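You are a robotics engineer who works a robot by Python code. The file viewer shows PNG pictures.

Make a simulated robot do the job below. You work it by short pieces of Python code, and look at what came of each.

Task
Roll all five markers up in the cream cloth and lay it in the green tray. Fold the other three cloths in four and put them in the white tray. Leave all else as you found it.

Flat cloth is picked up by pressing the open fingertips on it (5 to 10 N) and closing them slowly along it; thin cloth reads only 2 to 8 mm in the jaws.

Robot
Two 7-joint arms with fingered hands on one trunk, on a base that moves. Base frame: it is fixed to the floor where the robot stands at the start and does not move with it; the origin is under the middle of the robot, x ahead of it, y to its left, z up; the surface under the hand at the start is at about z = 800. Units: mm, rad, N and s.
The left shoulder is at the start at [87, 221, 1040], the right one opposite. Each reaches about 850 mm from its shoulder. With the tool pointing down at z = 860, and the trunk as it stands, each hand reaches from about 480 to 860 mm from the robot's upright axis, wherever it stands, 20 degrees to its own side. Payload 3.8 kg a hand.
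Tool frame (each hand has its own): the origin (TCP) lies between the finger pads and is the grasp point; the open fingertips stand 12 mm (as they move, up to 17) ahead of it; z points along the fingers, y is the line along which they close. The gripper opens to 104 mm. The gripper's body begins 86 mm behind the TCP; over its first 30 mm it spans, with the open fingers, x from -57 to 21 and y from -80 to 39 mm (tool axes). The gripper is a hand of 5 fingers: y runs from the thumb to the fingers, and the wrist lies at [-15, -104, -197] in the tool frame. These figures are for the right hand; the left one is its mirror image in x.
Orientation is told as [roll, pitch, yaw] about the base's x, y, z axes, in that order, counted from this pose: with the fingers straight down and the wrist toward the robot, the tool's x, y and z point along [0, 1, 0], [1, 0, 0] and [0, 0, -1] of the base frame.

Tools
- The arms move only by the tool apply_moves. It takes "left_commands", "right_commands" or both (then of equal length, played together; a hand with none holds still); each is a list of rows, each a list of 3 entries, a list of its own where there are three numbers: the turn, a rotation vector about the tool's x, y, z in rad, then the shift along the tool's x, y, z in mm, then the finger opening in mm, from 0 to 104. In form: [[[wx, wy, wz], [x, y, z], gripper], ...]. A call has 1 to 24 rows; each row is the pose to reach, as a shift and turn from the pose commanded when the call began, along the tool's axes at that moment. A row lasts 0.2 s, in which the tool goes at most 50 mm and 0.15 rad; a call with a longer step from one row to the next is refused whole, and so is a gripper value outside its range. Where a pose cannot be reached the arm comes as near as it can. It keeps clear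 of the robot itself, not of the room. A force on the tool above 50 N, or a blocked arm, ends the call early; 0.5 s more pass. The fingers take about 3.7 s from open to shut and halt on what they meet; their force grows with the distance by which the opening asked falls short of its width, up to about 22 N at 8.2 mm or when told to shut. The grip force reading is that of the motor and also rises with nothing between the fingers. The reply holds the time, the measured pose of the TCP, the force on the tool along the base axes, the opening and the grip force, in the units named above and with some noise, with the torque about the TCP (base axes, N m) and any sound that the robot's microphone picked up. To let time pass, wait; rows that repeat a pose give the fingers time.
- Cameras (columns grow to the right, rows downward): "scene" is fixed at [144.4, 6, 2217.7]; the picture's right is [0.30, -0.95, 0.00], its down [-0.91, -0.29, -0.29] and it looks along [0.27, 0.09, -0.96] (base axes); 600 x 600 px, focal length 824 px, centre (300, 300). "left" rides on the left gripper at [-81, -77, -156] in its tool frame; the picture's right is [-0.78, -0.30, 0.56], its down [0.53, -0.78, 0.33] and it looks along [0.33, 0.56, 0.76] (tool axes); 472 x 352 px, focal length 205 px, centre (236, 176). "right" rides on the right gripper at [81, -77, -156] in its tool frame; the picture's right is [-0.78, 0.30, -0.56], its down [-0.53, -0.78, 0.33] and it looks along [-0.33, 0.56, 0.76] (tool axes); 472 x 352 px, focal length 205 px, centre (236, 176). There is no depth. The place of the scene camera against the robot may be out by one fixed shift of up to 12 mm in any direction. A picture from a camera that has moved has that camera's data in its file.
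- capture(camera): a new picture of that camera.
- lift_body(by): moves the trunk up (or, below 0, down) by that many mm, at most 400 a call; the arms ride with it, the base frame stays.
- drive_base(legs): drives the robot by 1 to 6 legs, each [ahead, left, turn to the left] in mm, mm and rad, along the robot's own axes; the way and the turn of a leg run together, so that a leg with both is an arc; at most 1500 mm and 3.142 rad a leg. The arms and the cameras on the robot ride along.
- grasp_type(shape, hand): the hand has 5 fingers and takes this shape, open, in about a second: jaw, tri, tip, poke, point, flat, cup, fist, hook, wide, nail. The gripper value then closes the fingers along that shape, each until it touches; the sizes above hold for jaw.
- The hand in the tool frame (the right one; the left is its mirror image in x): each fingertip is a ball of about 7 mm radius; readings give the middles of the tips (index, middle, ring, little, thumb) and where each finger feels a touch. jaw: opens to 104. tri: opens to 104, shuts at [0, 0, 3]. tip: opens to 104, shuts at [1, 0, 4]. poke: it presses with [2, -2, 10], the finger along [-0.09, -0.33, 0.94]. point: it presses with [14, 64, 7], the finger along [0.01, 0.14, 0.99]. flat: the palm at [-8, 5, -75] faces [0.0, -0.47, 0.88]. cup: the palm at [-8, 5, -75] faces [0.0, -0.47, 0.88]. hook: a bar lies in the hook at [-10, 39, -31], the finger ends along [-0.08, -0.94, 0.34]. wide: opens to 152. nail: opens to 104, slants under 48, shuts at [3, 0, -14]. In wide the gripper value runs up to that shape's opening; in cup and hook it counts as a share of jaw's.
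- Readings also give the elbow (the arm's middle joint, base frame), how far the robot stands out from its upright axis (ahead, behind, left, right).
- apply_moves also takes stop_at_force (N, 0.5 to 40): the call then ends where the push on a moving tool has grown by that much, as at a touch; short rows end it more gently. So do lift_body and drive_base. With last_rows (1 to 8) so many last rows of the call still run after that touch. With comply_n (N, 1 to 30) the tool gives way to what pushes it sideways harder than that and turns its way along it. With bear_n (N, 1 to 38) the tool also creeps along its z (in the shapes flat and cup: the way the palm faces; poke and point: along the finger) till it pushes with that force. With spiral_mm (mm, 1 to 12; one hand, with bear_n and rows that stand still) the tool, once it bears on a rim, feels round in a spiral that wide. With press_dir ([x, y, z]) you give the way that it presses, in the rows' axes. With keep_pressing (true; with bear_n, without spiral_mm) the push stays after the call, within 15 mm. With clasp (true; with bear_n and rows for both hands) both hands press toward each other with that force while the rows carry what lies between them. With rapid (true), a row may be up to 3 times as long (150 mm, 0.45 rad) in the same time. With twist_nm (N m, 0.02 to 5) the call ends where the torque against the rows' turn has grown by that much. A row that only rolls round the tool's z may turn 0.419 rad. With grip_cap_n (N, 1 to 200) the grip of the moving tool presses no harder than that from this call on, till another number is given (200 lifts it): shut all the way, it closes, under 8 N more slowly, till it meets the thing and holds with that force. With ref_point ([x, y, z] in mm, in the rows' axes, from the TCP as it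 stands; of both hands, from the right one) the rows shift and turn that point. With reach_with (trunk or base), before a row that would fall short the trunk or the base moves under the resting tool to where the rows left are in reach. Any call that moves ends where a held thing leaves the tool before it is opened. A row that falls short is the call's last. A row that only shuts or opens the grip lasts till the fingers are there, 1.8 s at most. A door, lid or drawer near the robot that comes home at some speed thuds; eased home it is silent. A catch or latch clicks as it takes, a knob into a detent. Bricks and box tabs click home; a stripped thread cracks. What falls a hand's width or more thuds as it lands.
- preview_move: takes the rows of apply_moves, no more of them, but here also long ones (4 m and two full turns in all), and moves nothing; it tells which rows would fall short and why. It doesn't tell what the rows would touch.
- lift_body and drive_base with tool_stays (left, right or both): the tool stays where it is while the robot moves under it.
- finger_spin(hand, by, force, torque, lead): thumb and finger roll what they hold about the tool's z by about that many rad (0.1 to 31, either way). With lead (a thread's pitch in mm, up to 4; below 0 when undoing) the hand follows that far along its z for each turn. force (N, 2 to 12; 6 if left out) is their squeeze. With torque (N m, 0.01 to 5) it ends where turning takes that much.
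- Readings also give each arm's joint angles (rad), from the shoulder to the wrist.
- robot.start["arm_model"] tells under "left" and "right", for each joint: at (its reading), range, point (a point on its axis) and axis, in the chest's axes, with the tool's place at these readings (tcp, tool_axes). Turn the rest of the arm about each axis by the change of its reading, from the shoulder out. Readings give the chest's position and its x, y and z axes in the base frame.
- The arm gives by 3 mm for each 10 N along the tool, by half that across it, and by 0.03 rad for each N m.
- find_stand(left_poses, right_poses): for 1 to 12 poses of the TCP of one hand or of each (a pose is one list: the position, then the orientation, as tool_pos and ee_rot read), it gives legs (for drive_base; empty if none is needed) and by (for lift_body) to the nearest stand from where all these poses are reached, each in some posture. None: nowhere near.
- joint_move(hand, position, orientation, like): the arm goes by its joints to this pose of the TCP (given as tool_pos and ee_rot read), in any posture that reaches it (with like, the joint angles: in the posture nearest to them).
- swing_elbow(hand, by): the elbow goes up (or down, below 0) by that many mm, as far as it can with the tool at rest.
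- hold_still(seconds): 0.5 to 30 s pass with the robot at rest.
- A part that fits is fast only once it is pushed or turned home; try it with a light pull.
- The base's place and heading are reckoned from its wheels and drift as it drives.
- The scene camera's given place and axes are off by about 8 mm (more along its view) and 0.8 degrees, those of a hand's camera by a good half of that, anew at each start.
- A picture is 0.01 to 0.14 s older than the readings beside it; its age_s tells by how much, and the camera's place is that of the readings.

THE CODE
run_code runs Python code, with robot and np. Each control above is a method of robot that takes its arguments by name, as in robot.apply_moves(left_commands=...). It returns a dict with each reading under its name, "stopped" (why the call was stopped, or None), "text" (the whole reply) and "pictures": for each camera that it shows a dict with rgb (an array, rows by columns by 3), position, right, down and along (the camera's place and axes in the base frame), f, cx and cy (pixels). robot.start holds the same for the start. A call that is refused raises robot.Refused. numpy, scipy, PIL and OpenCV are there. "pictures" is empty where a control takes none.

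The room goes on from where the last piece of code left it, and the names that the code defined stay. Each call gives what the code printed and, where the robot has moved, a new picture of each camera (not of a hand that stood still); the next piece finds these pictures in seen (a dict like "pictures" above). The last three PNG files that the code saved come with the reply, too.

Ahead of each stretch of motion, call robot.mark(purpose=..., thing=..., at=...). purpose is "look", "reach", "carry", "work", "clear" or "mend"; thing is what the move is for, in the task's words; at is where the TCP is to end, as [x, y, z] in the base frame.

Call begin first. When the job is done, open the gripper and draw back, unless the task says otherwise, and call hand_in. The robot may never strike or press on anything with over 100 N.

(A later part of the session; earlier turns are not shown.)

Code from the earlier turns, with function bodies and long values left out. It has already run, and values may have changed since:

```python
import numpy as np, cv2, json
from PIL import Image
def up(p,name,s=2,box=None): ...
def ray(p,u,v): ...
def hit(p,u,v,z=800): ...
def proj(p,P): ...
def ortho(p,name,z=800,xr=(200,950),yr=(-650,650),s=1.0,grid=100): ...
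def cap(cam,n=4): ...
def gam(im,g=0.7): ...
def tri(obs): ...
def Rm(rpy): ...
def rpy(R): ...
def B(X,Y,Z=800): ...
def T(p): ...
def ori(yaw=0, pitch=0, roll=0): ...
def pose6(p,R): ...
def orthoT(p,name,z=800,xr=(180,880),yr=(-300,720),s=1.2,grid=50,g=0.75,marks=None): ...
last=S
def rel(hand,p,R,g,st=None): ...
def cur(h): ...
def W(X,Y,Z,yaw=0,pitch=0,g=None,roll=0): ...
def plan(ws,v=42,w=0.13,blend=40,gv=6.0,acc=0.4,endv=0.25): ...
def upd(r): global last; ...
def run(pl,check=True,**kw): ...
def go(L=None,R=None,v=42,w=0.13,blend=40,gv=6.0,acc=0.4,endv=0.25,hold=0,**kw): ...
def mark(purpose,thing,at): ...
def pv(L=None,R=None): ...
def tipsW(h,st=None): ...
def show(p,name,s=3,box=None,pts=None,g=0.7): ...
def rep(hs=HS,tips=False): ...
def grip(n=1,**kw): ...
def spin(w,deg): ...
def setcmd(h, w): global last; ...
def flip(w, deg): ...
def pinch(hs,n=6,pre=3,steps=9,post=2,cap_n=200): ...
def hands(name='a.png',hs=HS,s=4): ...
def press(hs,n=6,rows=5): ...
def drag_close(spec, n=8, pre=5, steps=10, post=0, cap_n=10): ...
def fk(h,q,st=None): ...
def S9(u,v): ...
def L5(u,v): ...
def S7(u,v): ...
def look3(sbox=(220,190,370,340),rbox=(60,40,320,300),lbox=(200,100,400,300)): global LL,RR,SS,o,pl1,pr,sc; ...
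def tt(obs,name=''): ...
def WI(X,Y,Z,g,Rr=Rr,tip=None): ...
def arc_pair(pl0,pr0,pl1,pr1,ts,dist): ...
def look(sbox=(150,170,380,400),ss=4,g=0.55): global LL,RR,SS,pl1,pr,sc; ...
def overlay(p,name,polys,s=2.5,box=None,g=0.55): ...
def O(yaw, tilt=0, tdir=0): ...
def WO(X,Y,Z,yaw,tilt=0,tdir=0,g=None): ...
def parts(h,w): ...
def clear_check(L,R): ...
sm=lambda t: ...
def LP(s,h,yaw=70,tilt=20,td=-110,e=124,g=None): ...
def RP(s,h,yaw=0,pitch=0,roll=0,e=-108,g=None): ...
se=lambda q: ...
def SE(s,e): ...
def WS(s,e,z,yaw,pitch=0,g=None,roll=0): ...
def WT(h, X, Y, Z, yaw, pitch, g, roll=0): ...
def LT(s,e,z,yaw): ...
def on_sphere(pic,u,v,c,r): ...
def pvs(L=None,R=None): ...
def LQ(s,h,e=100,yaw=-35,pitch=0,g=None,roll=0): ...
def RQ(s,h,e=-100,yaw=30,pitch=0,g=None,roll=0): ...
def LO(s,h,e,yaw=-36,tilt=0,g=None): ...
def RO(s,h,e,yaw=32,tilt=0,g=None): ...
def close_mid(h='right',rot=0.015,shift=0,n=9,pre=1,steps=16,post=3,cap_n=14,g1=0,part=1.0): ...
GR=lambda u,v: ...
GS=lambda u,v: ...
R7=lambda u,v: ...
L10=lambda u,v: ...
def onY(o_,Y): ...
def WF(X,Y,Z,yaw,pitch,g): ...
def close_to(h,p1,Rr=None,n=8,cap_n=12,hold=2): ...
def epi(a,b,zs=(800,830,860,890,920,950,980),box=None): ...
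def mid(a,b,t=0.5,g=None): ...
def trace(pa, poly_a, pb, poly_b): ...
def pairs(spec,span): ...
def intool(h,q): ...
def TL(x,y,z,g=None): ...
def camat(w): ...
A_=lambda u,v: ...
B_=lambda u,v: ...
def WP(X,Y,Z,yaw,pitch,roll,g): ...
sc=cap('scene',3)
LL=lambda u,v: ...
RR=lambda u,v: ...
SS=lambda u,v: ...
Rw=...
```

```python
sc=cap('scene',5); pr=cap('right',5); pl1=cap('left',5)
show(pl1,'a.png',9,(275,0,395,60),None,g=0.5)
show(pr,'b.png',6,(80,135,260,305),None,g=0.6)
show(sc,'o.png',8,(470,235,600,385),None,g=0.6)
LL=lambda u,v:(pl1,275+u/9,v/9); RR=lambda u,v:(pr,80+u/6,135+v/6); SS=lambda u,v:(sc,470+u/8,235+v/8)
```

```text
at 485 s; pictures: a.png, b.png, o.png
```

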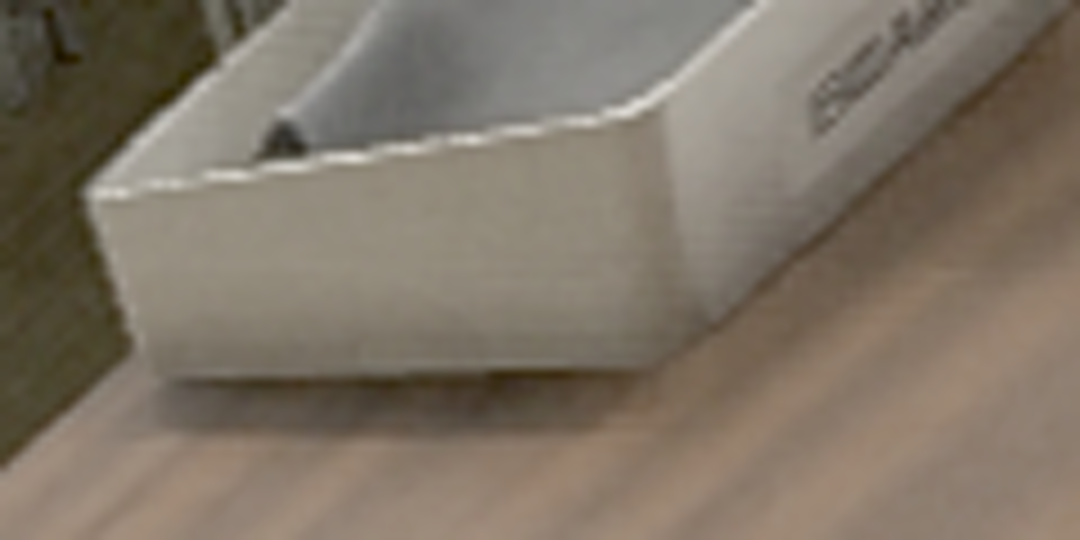

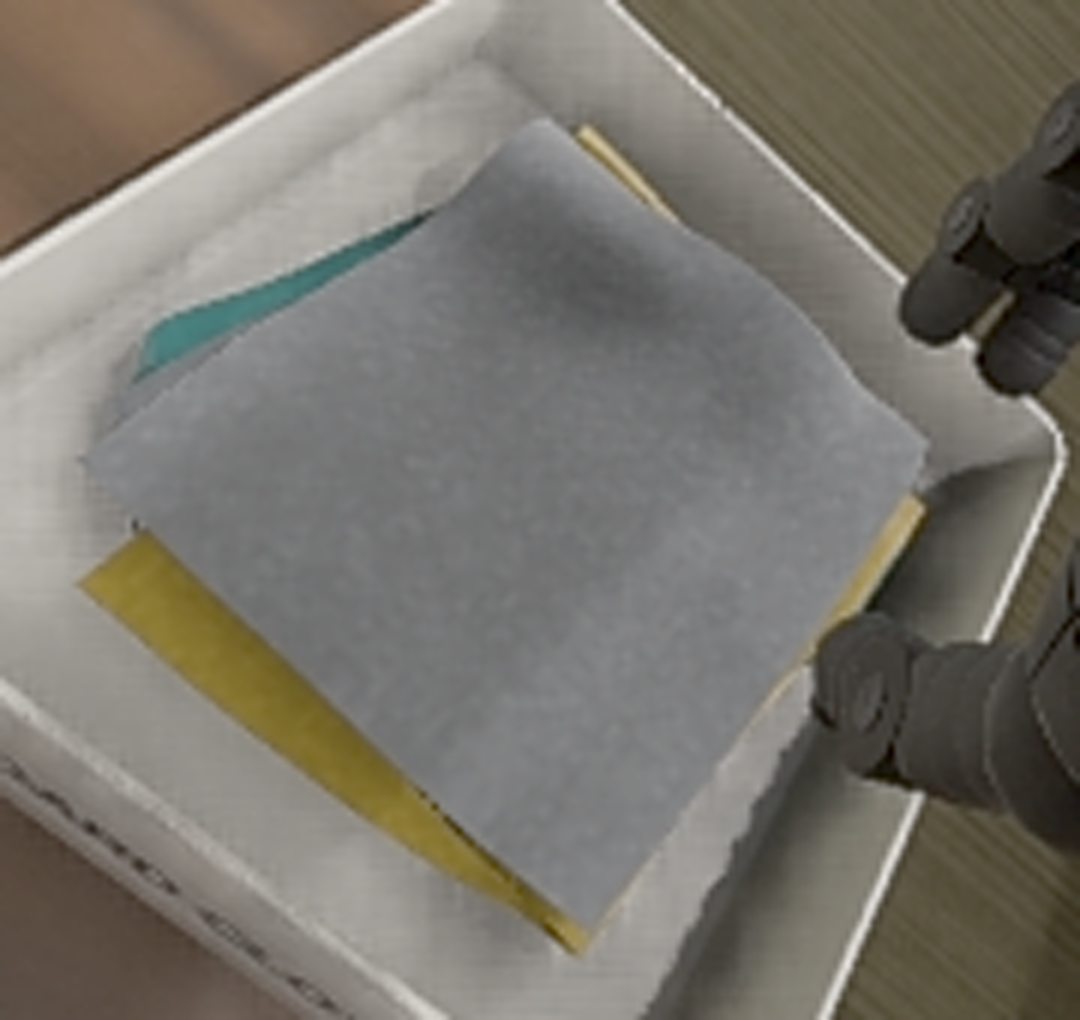

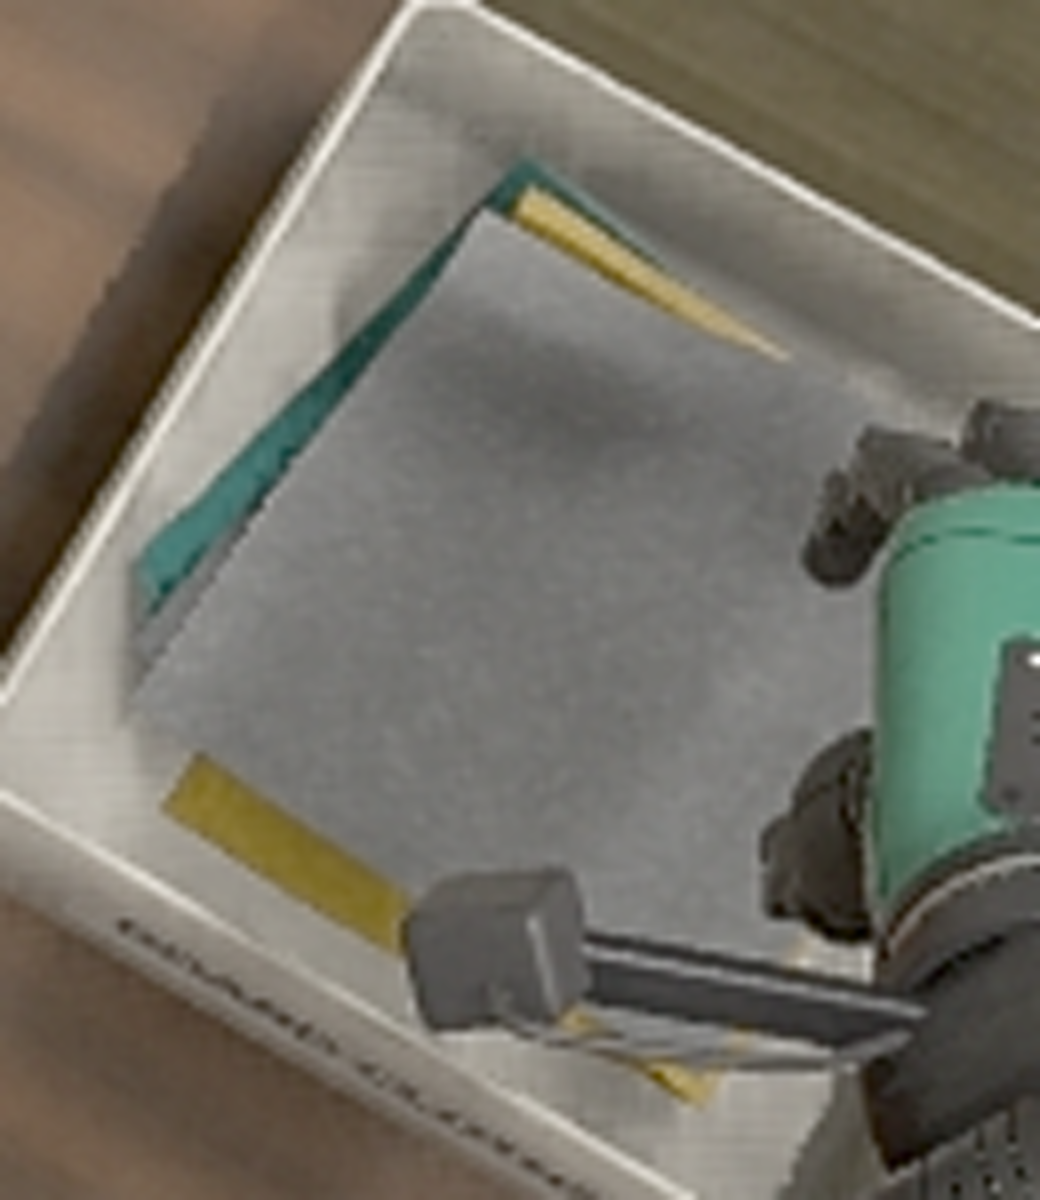

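```python
tt([LL(280,112),RR(535,122),SS(478,215)],'hump left end')
tt([RR(85,462),SS(125,712)],'gray near left'); tt([RR(78,585),SS(162,805)],'yellow near left'); tt([RR(585,125),SS(530,187)],'yellow far left')
tt([RR(580,957),SS(700,1108)],'yellow near right')
tt([LL(88,195),(pr,425/2.5,318/2.5),SS(425,5)],'rim far left')
for uv in [(85,462),(535,120),(928,440),(595,925)]: print(T(hit(*RR(*uv),832)))
orthoT(sc,'o.png',z=815,xr=(620,860),yr=(320,680),s=3,g=0.7)
```

```text
hump left end [751.3 -48.2 853.9] [array([0.8, 1.3]), array([ 2.5, -4.9]), array([-0.3,  3.3])]
gray near left [637.5 -37.7 787.4] [array([ 1.4, -1.4]), array([-0.6,  1.2])]
yellow near left [619.1 -56.2 791.3] [array([ 2.2, -3.9]), array([-0.5,  2.8])]
yellow far left [787.2 -55.  813.6] [array([0.2, 0. ]), array([-0.3,  0. ])]
yellow near right [ 599.9 -175.2  862.3] [array([ 1.7, -1.3]), array([-1. ,  0.8])]
rim far left [791.4 -13.  858.7] [array([2.4, 1. ]), array([ 1.5, -4.5]), array([-0.2,  0.4])]
[620.2 -46.1 832. ]
[759.6 -47.5 832. ]
[ 772.6 -194.7  832. ]
[ 612.7 -183.4  832. ]
at 485 s; pictures: o.png
```

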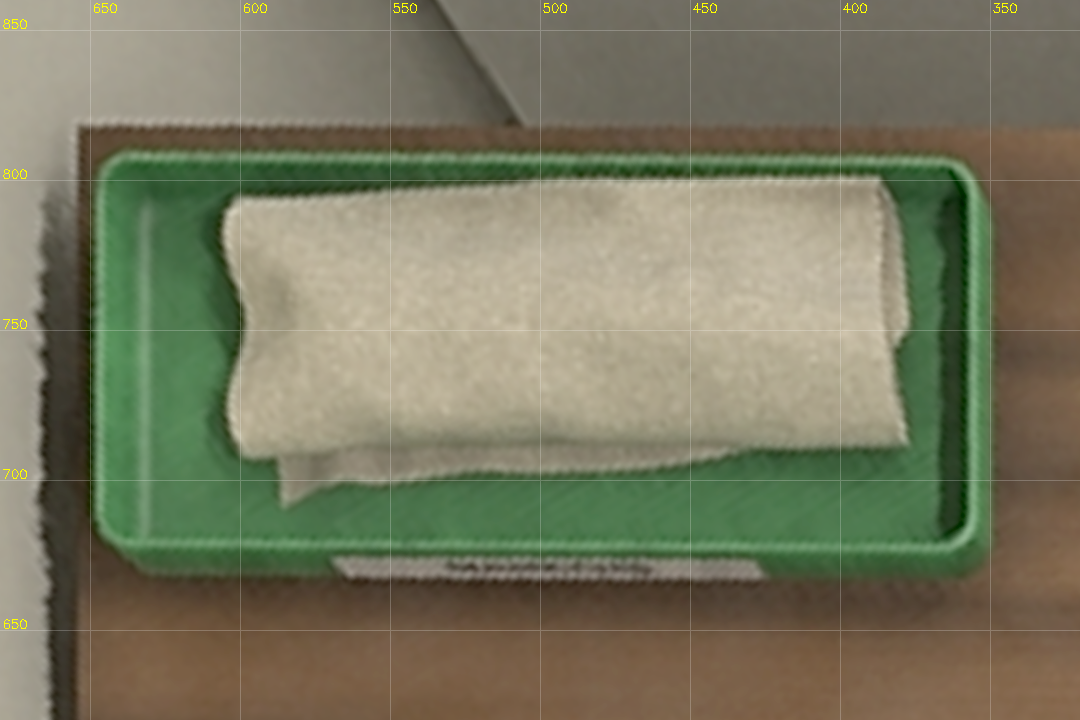

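```python
for yw,rl in [(84,-20),(84,-28),(70,-22),(60,-18),(50,-12)]:
    Rw=[W(715,-120,925,(yw+14)/2+10,4,56,rl*0.7),W(746,-106,880,yw,0.5,58,rl),W(746,-106,828,yw,0.5,58,rl)]
    print(yw,rl,pvs(R=Rw),parts('right',Rw[-1]))
```

```text
84 -20 right hand would fall short: row 2, 3 (row 2: the arm is stretched; short by 10.0 mm and 0.07 rad; the last pose is in reach with the trunk moved by -150.0 mm) {'wrist': array([ 682. , -205.5, 1017.3]), 'cam': array([ 609.1, -170.1,  946.2])}
84 -28 right hand would fall short: row 3 (row 3: the arm is stretched; short by 21.0 mm and 0.0 rad; the last pose is in reach with the trunk moved by -100.0 mm) {'wrist': array([ 656.2, -202.7, 1008.1]), 'cam': array([ 593.9, -168.3,  927. ])}
70 -22 right hand would fall short: row 3 (row 3: the arm is stretched; short by 8.0 mm and 0.0 rad; the last pose is in reach with the trunk moved by -100.0 mm) {'wrist': array([ 653.6, -184.8, 1015.4]), 'cam': array([ 593.8, -133.6,  941.6])}
60 -18 right hand would fall short: row 3 (row 3: the arm is stretched; short by 5.0 mm and 0.0 rad; the last pose is in reach with the trunk moved by -100.0 mm) {'wrist': array([ 652.8, -174.2, 1019.1]), 'cam': array([ 598.5, -111. ,  950.7])}
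50 -12 right hand would fall short: row 3 (row 3: the arm is stretched; short by 15.0 mm and 0.0 rad; the last pose is in reach with the trunk moved by -100.0 mm) {'wrist': array([ 657.9, -170.1, 1022.9]), 'cam': array([610.2, -94.1, 963.1])}
at 485 s; pictures: scene
```

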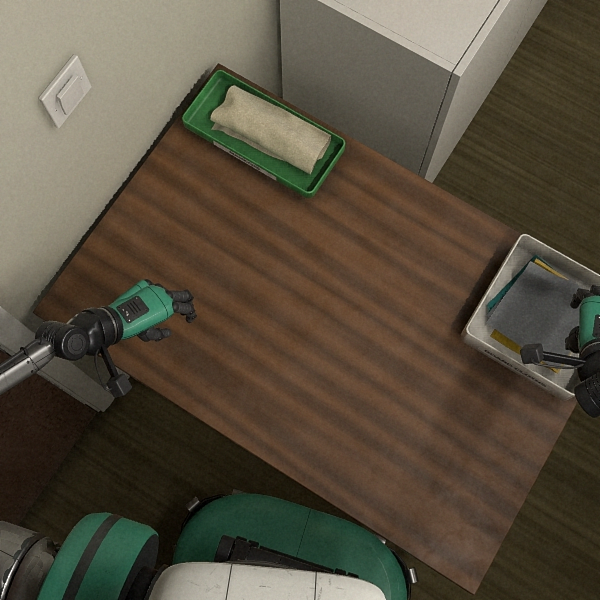

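```python
rep()
for yw,rl,X in [(62,-25,742),(66,-28,742),(70,-30,742),(55,-24,742),(72,-26,738)]:
    Rw=[W(712,-125,925,(yw+14)/2+10,4,56,rl*0.7),W(X,-108,880,yw,0.5,58,rl),W(X,-108,822,yw,0.5,58,rl)]
    p,Rr,_=Rw[-1]
    print(yw,rl,pvs(R=Rw),parts('right',Rw[-1]),[T(p+Rr@np.array(d)).round().tolist() for d in [(8.4,36,4),(-8.4,36,4),(0,-37,3),(10,58,-40),(-58,20,-70)]])
for Y in (-75,-130):
    Rw=[W(715,Y-15,925,12,12,20),W(746,Y,875,10,12,8),W(746,Y,822,10,12,8)]
    print(Y,pvs(R=Rw))
```

```text
left T [334.7 399.4 915.3] roll,pitch,yaw [ -5.9  14.1 -18. ] w 30.0 gf 0.0 F [ 0.1  0.  -0.2] elb [ -81.8  508.6 1239. ]
right T [ 649.7 -149.9  965.8] roll,pitch,yaw [ 0.  10.  13.9] w 42.0 gf 0.1 F [0.7 0.3 0.5] elb [ 290.1 -410.7 1241. ]
62 -25 every row is in reach {'wrist': array([ 630.9, -168.5, 1006. ]), 'cam': array([ 582.4, -111.4,  928.5])} [[754.0, -73.0, 815.0], [767.0, -81.0, 822.0], [726.0, -141.0, 819.0], [746.0, -45.0, 855.0], [771.0, -102.0, 910.0]]
66 -28 every row is in reach {'wrist': array([ 626.7, -172.2, 1002.1]), 'cam': array([ 578.1, -120.3,  921. ])} [[752.0, -73.0, 815.0], [765.0, -79.0, 823.0], [728.0, -142.0, 819.0], [740.0, -44.0, 853.0], [767.0, -98.0, 911.0]]
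70 -30 every row is in reach {'wrist': array([ 625.5, -177.9,  999.2]), 'cam': array([ 576.2, -130.5,  915.9])} [[749.0, -72.0, 815.0], [763.0, -77.0, 823.0], [731.0, -143.0, 819.0], [735.0, -44.0, 852.0], [763.0, -95.0, 912.0]]
55 -24 every row is in reach {'wrist': array([ 627. , -156.4, 1007.2]), 'cam': array([584.7, -93. , 930.9])} [[758.0, -75.0, 815.0], [770.0, -84.0, 822.0], [722.0, -139.0, 819.0], [754.0, -46.0, 855.0], [773.0, -106.0, 910.0]]
72 -26 every row is in reach {'wrist': array([ 636.1, -185.9, 1004.7]), 'cam': array([ 579.6, -138.5,  926. ])} [[744.0, -72.0, 815.0], [758.0, -77.0, 822.0], [728.0, -144.0, 819.0], [731.0, -45.0, 854.0], [764.0, -96.0, 911.0]]
-75 every row is in reach
-130 every row is in reach
at 485 s; pictures: scene
```

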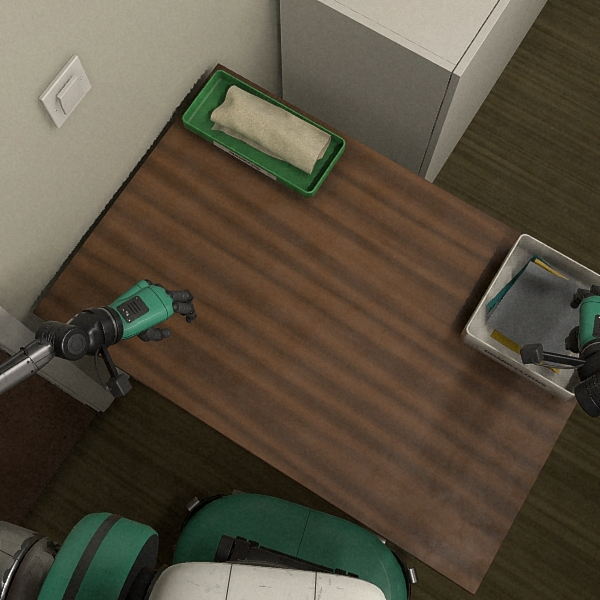

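```python
Rw=[W(705,-128,930,52,4,56,-18),W(740,-107,890,73,0.5,58,-27),W(740,-107,868,73,0.5,58,-27)]
Pr=[W(740,-107,824,73,0.5,58,-27)]
print(pvs(R=Rw+Pr))
mark('work','gray cloth',Pr[-1])
go(R=Rw,v=30,w=0.13,blend=25,acc=0.4,endv=0.3)
go(R=Pr,v=5,acc=0.6,endv=0.5,stop_at_force=4)
rep(['right'],True)
look(sbox=(400,200,600,420),ss=4.5,g=0.55)
```

```text
every row is in reach
right T [ 739.6 -106.1  830.2] roll,pitch,yaw [-26.7   0.9  73.2] w 58.2 gf 0.1 F [0.3 0.6 3.1] elb [ 341.2 -253.5 1141.1]
  tips [[9.4, 35.9, 3.5], [-9.2, 36.5, 2.6], [-25.2, -6.8, -55.2], [-36.5, -8.8, -60.8], [-0.1, -37.3, 3.2]] []
STOPPED stopped in row 10 (right hand): the force on the tool changed by as much as was asked; the commanded pose now lies on the row's line, as far along as the tool got
at 491 s; pictures: scene, right, a.png, b.png, o.png
```

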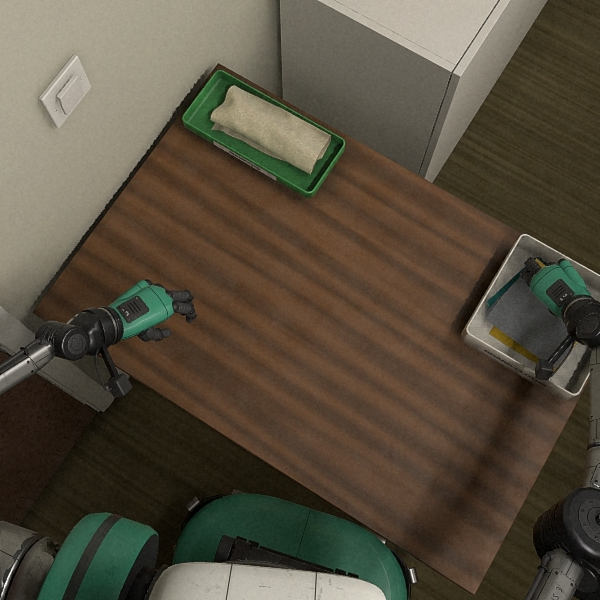

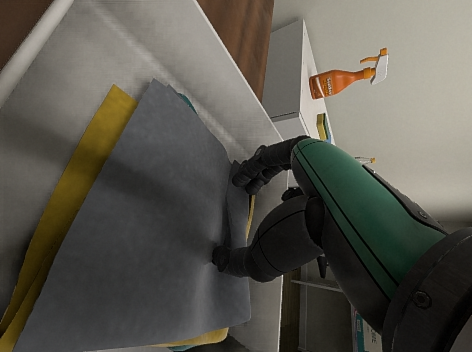

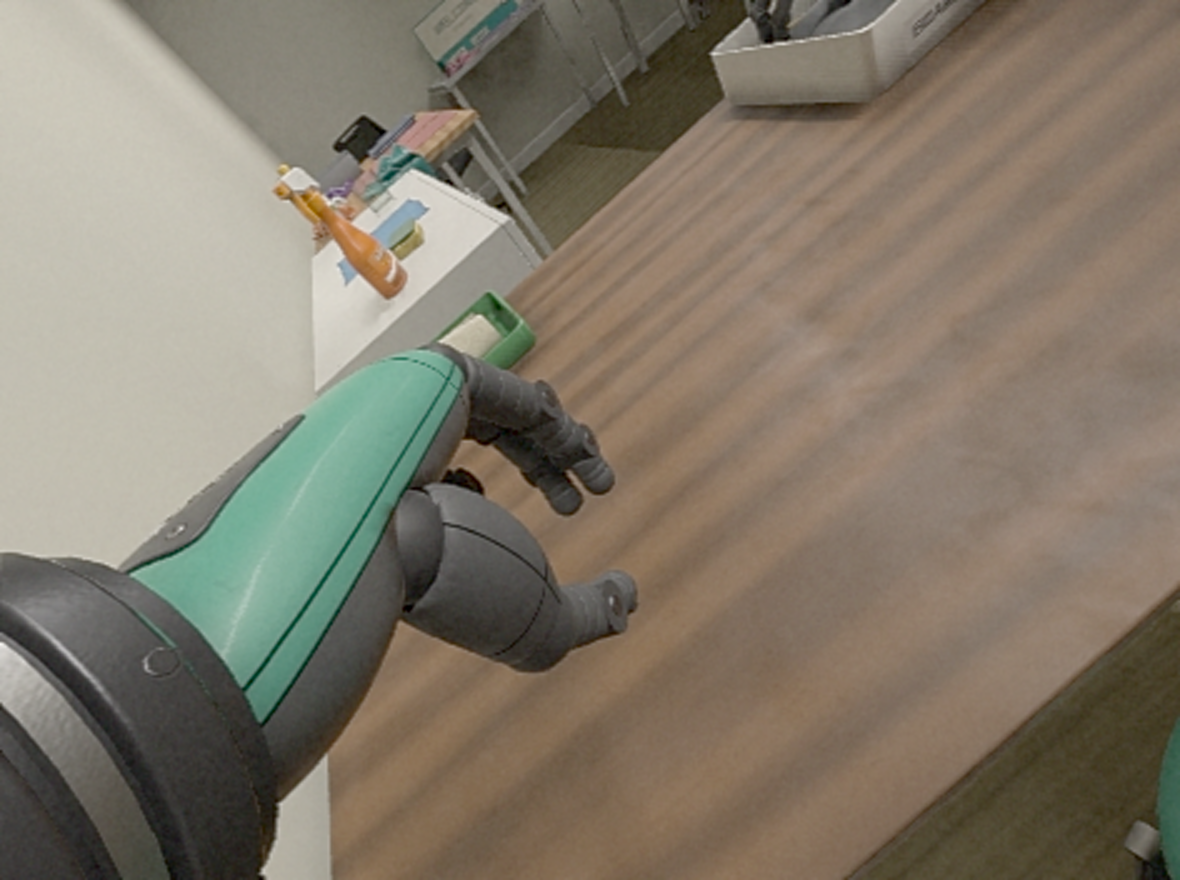

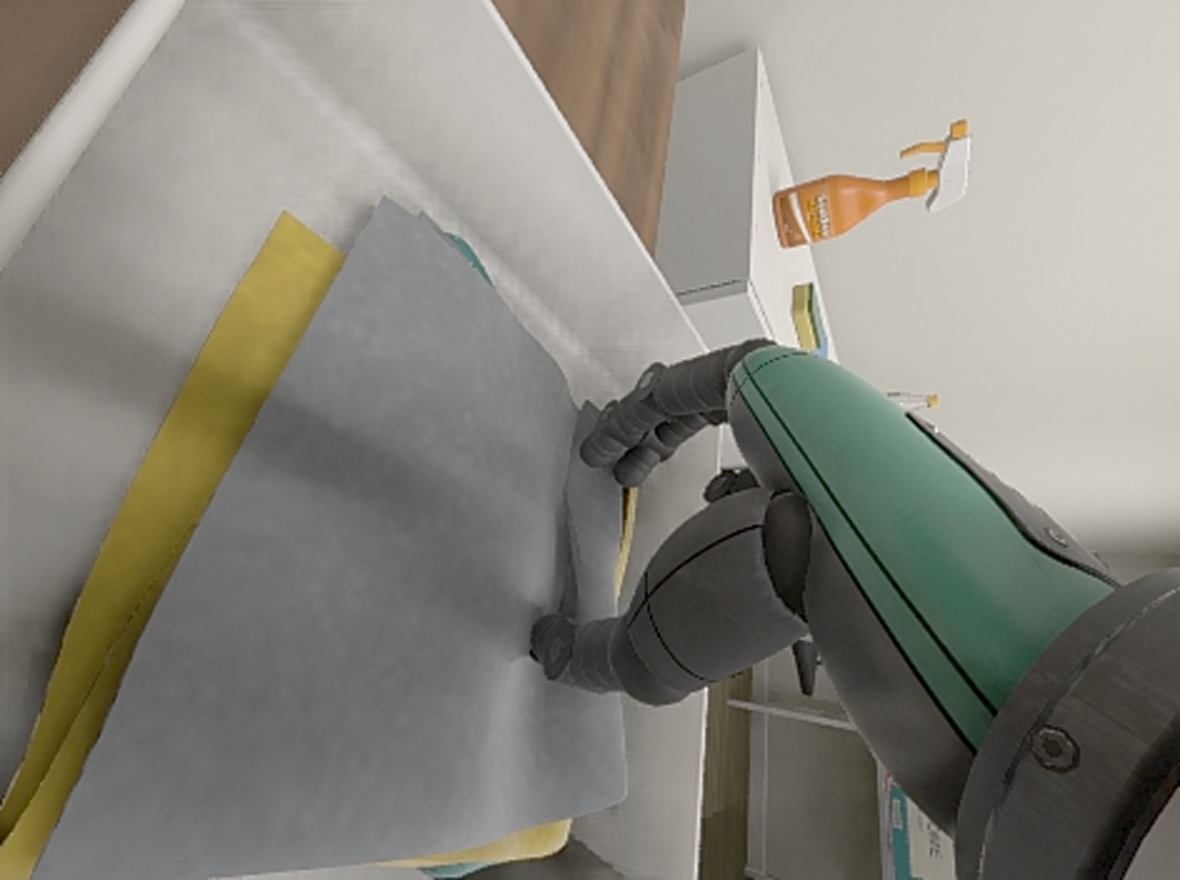

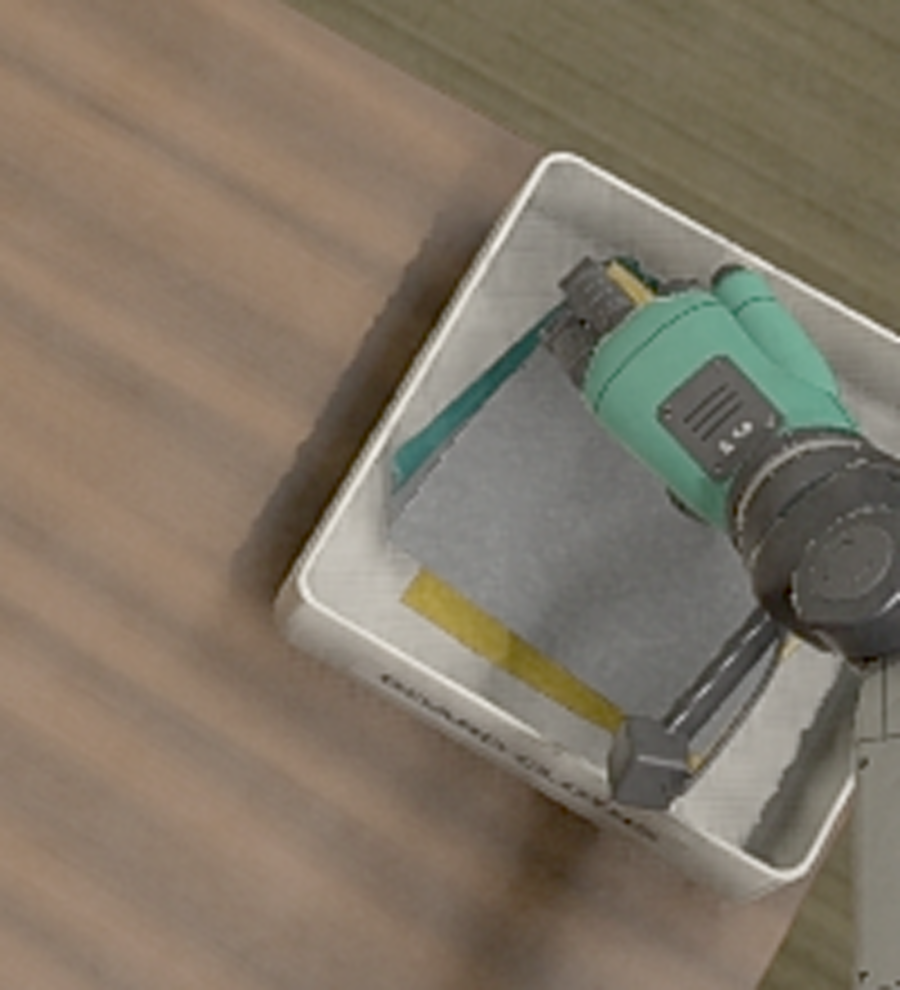

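```python
Rw=[W(739,-106,905,73,0.5,58,-27),W(650,-130,960,52,6,64,-14),W(450,-200,985,25,10,72,0)]
print(pvs(R=Rw))
mark('clear','gray cloth',Rw[-1])
go(R=Rw,v=32,w=0.12,blend=35,acc=0.3,endv=0.2)
rep()
sc=cap('scene',5); pr=cap('right',5); pl1=cap('left',5)
show(pl1,'a.png',9,(275,0,395,60),None,g=0.5)
show(pr,'b.png',2.5,None,None,g=0.6)
orthoT(sc,'o.png',z=825,xr=(540,840),yr=(-260,40),s=3,g=0.6)
```

```text
every row is in reach
left T [334.8 399.5 915.2] roll,pitch,yaw [ -6.   14.1 -18. ] w 30.0 gf 0.0 F [ 0.   0.  -0.2] elb [ -82.9  508.3 1237.9]
right T [ 449.5 -199.5  984.2] roll,pitch,yaw [-0.6 10.  25.2] w 72.0 gf 0.0 F [0.5 0.1 0. ] elb [ 113.6 -499.6 1253.9]
at 494 s; pictures: scene, right, a.png, b.png, o.png
```

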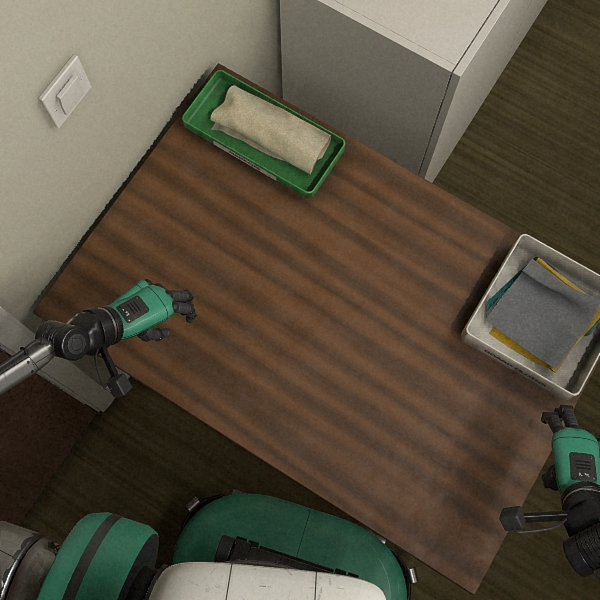

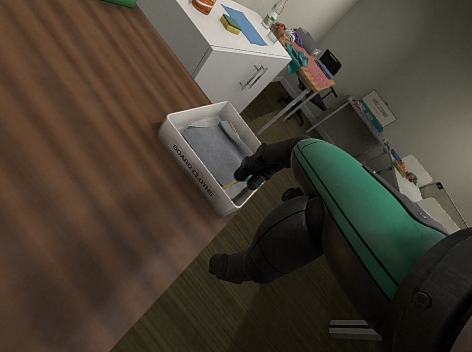

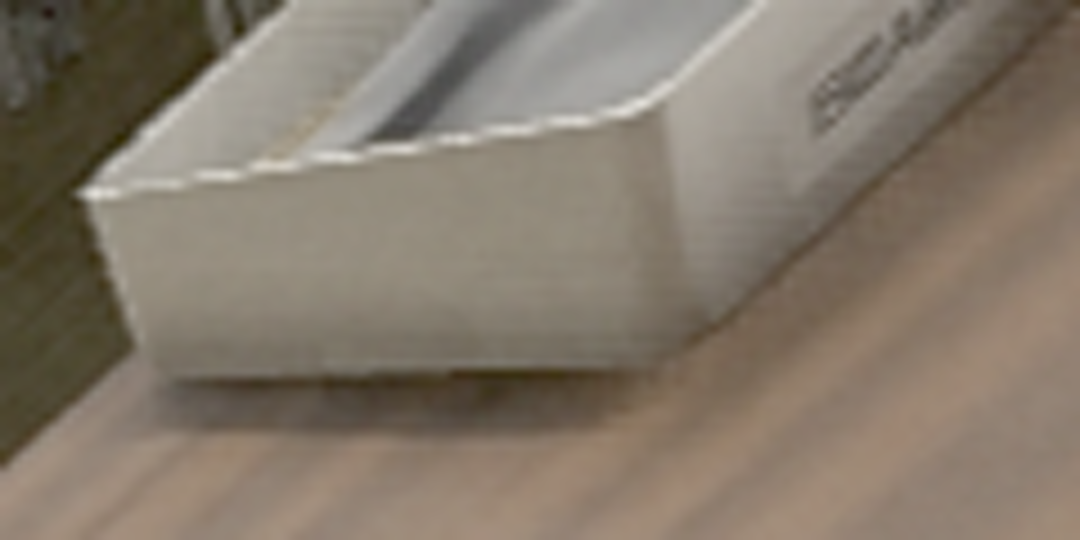

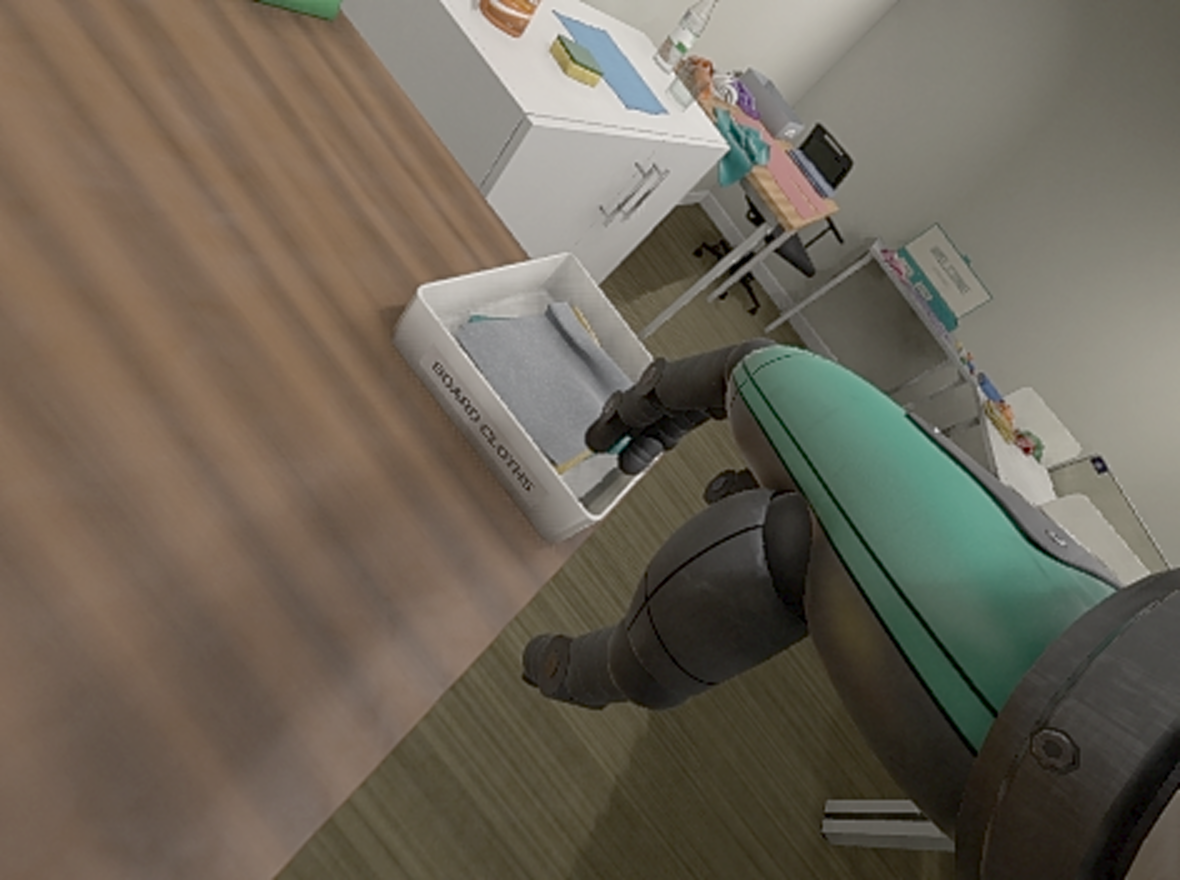

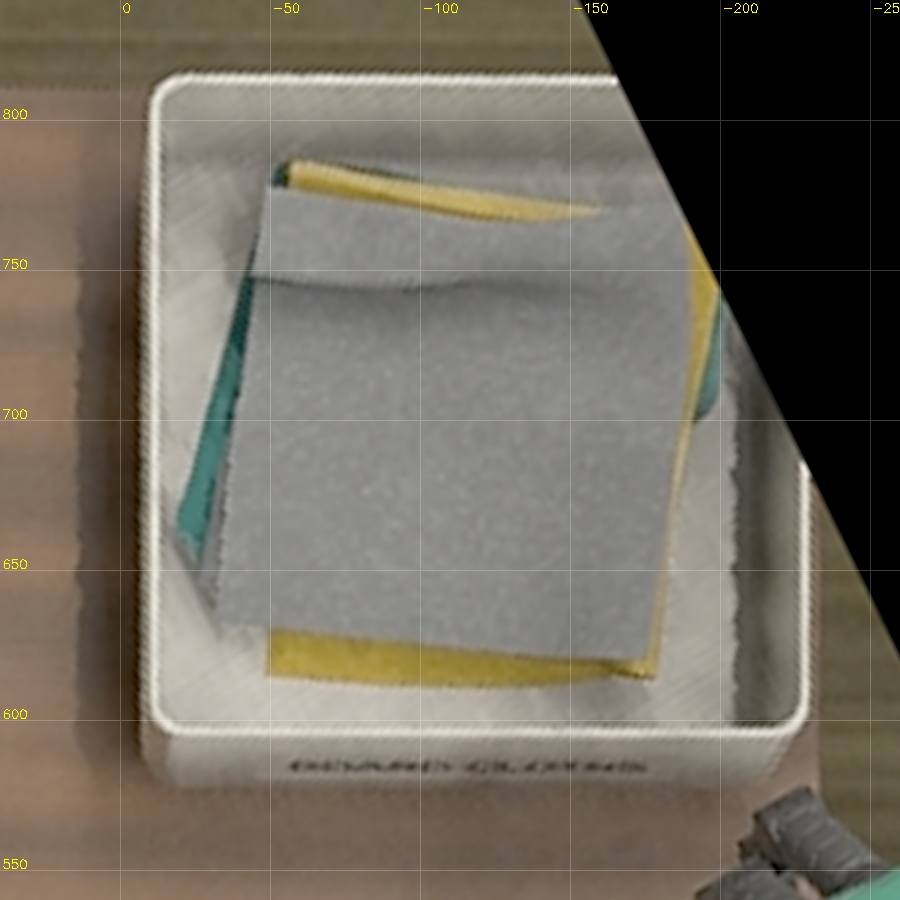

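```python
pr=cap('right',8); sc=cap('scene',6)
show(pr,'b.png',9,(155,95,275,220),None,g=0.6)
s0=robot.start['pictures']['scene']
Image.fromarray(np.concatenate([gam(s0['rgb'],0.7),gam(sc['rgb'],0.7)],1)).save('o.png')
show(sc,'a.png',6,(170,55,360,210),None,g=0.7)
print(last['left_gripper_width'],last['right_gripper_width'])
```

```text
30.0 72.0
at 494 s; pictures: b.png, o.png, a.png
```

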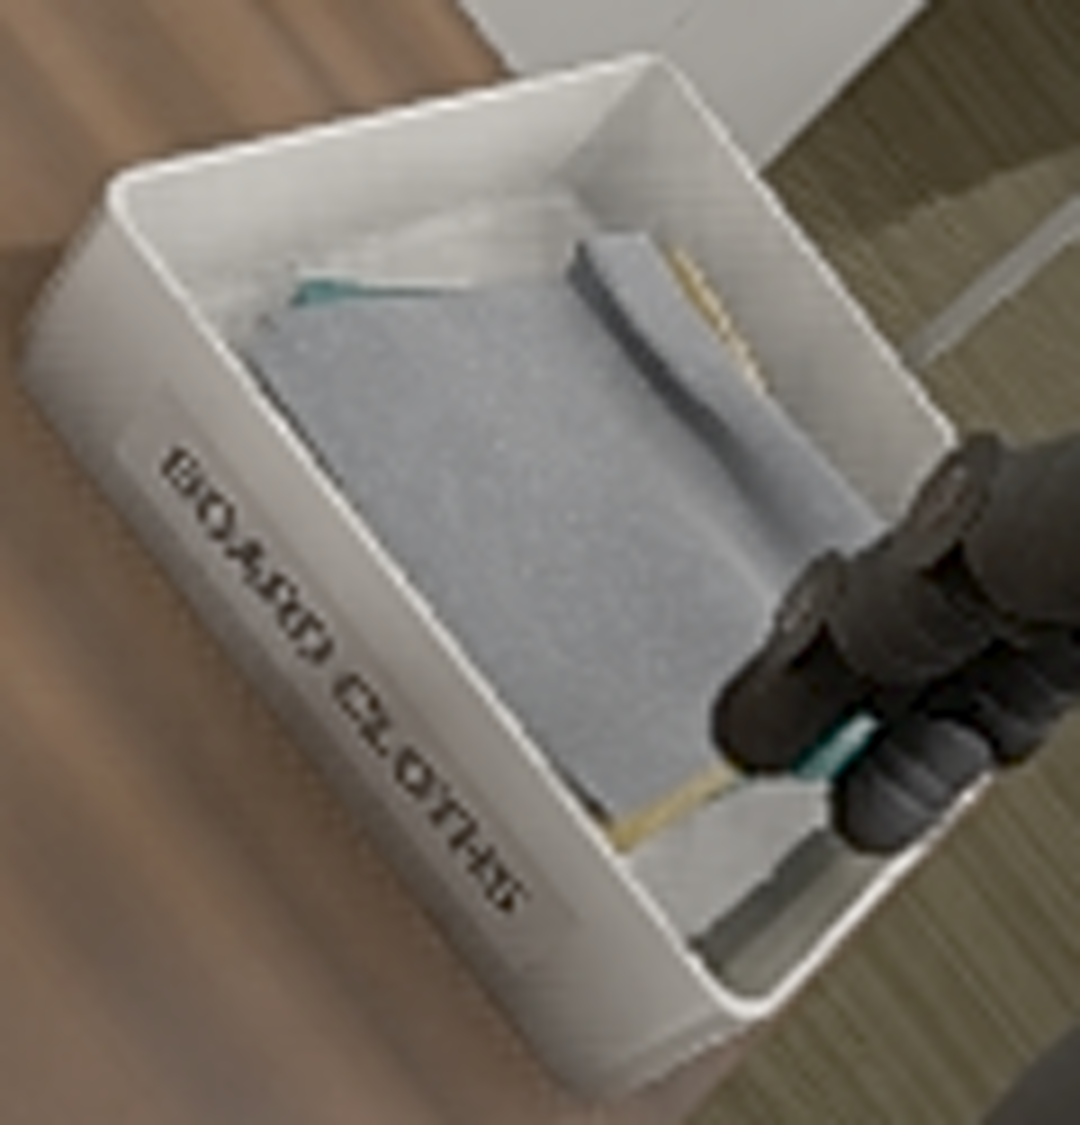

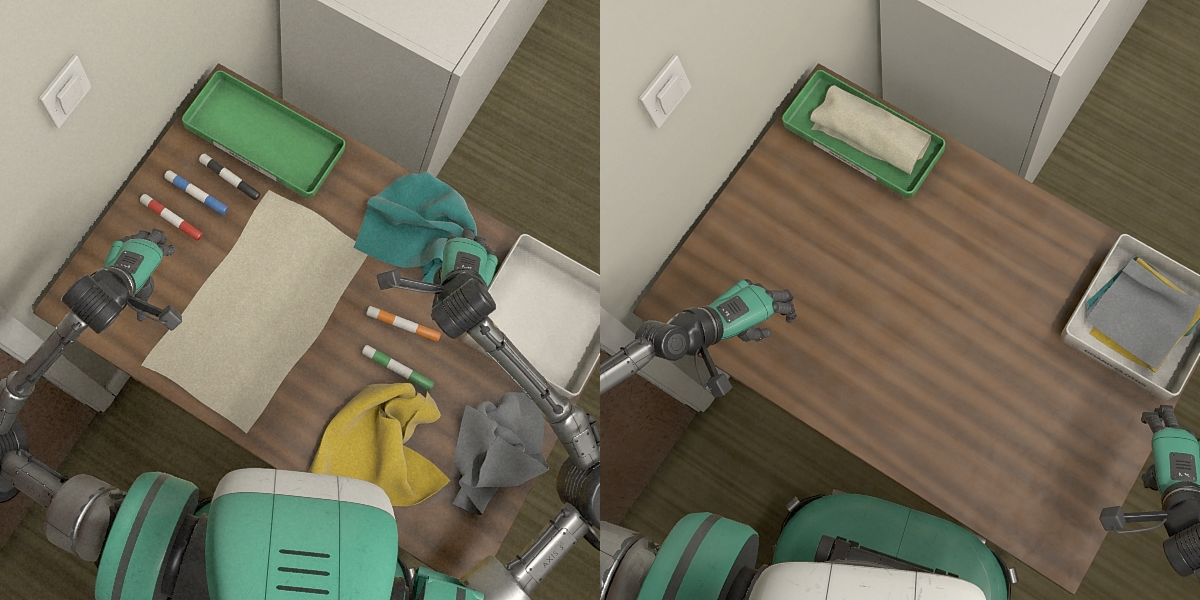

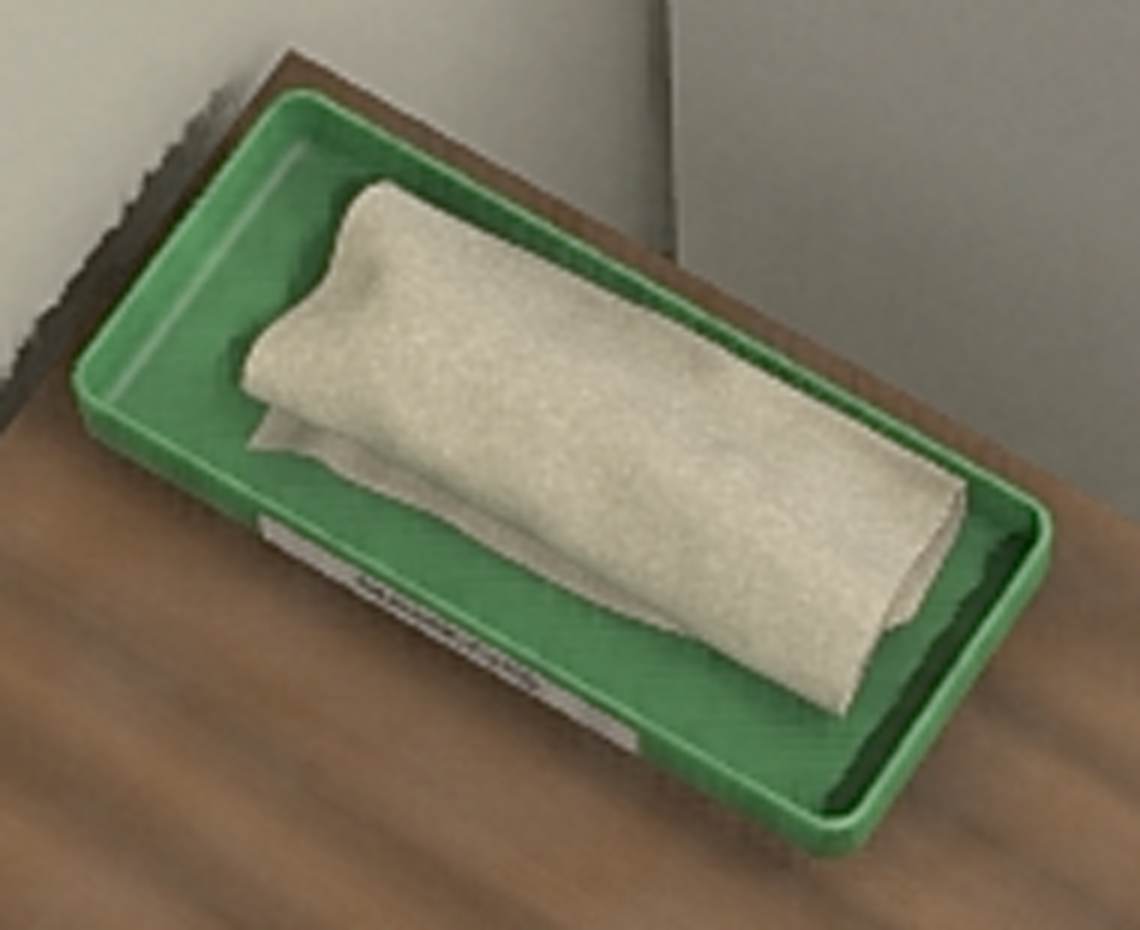

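Request:
hand_in()

```text
Handed in.
```

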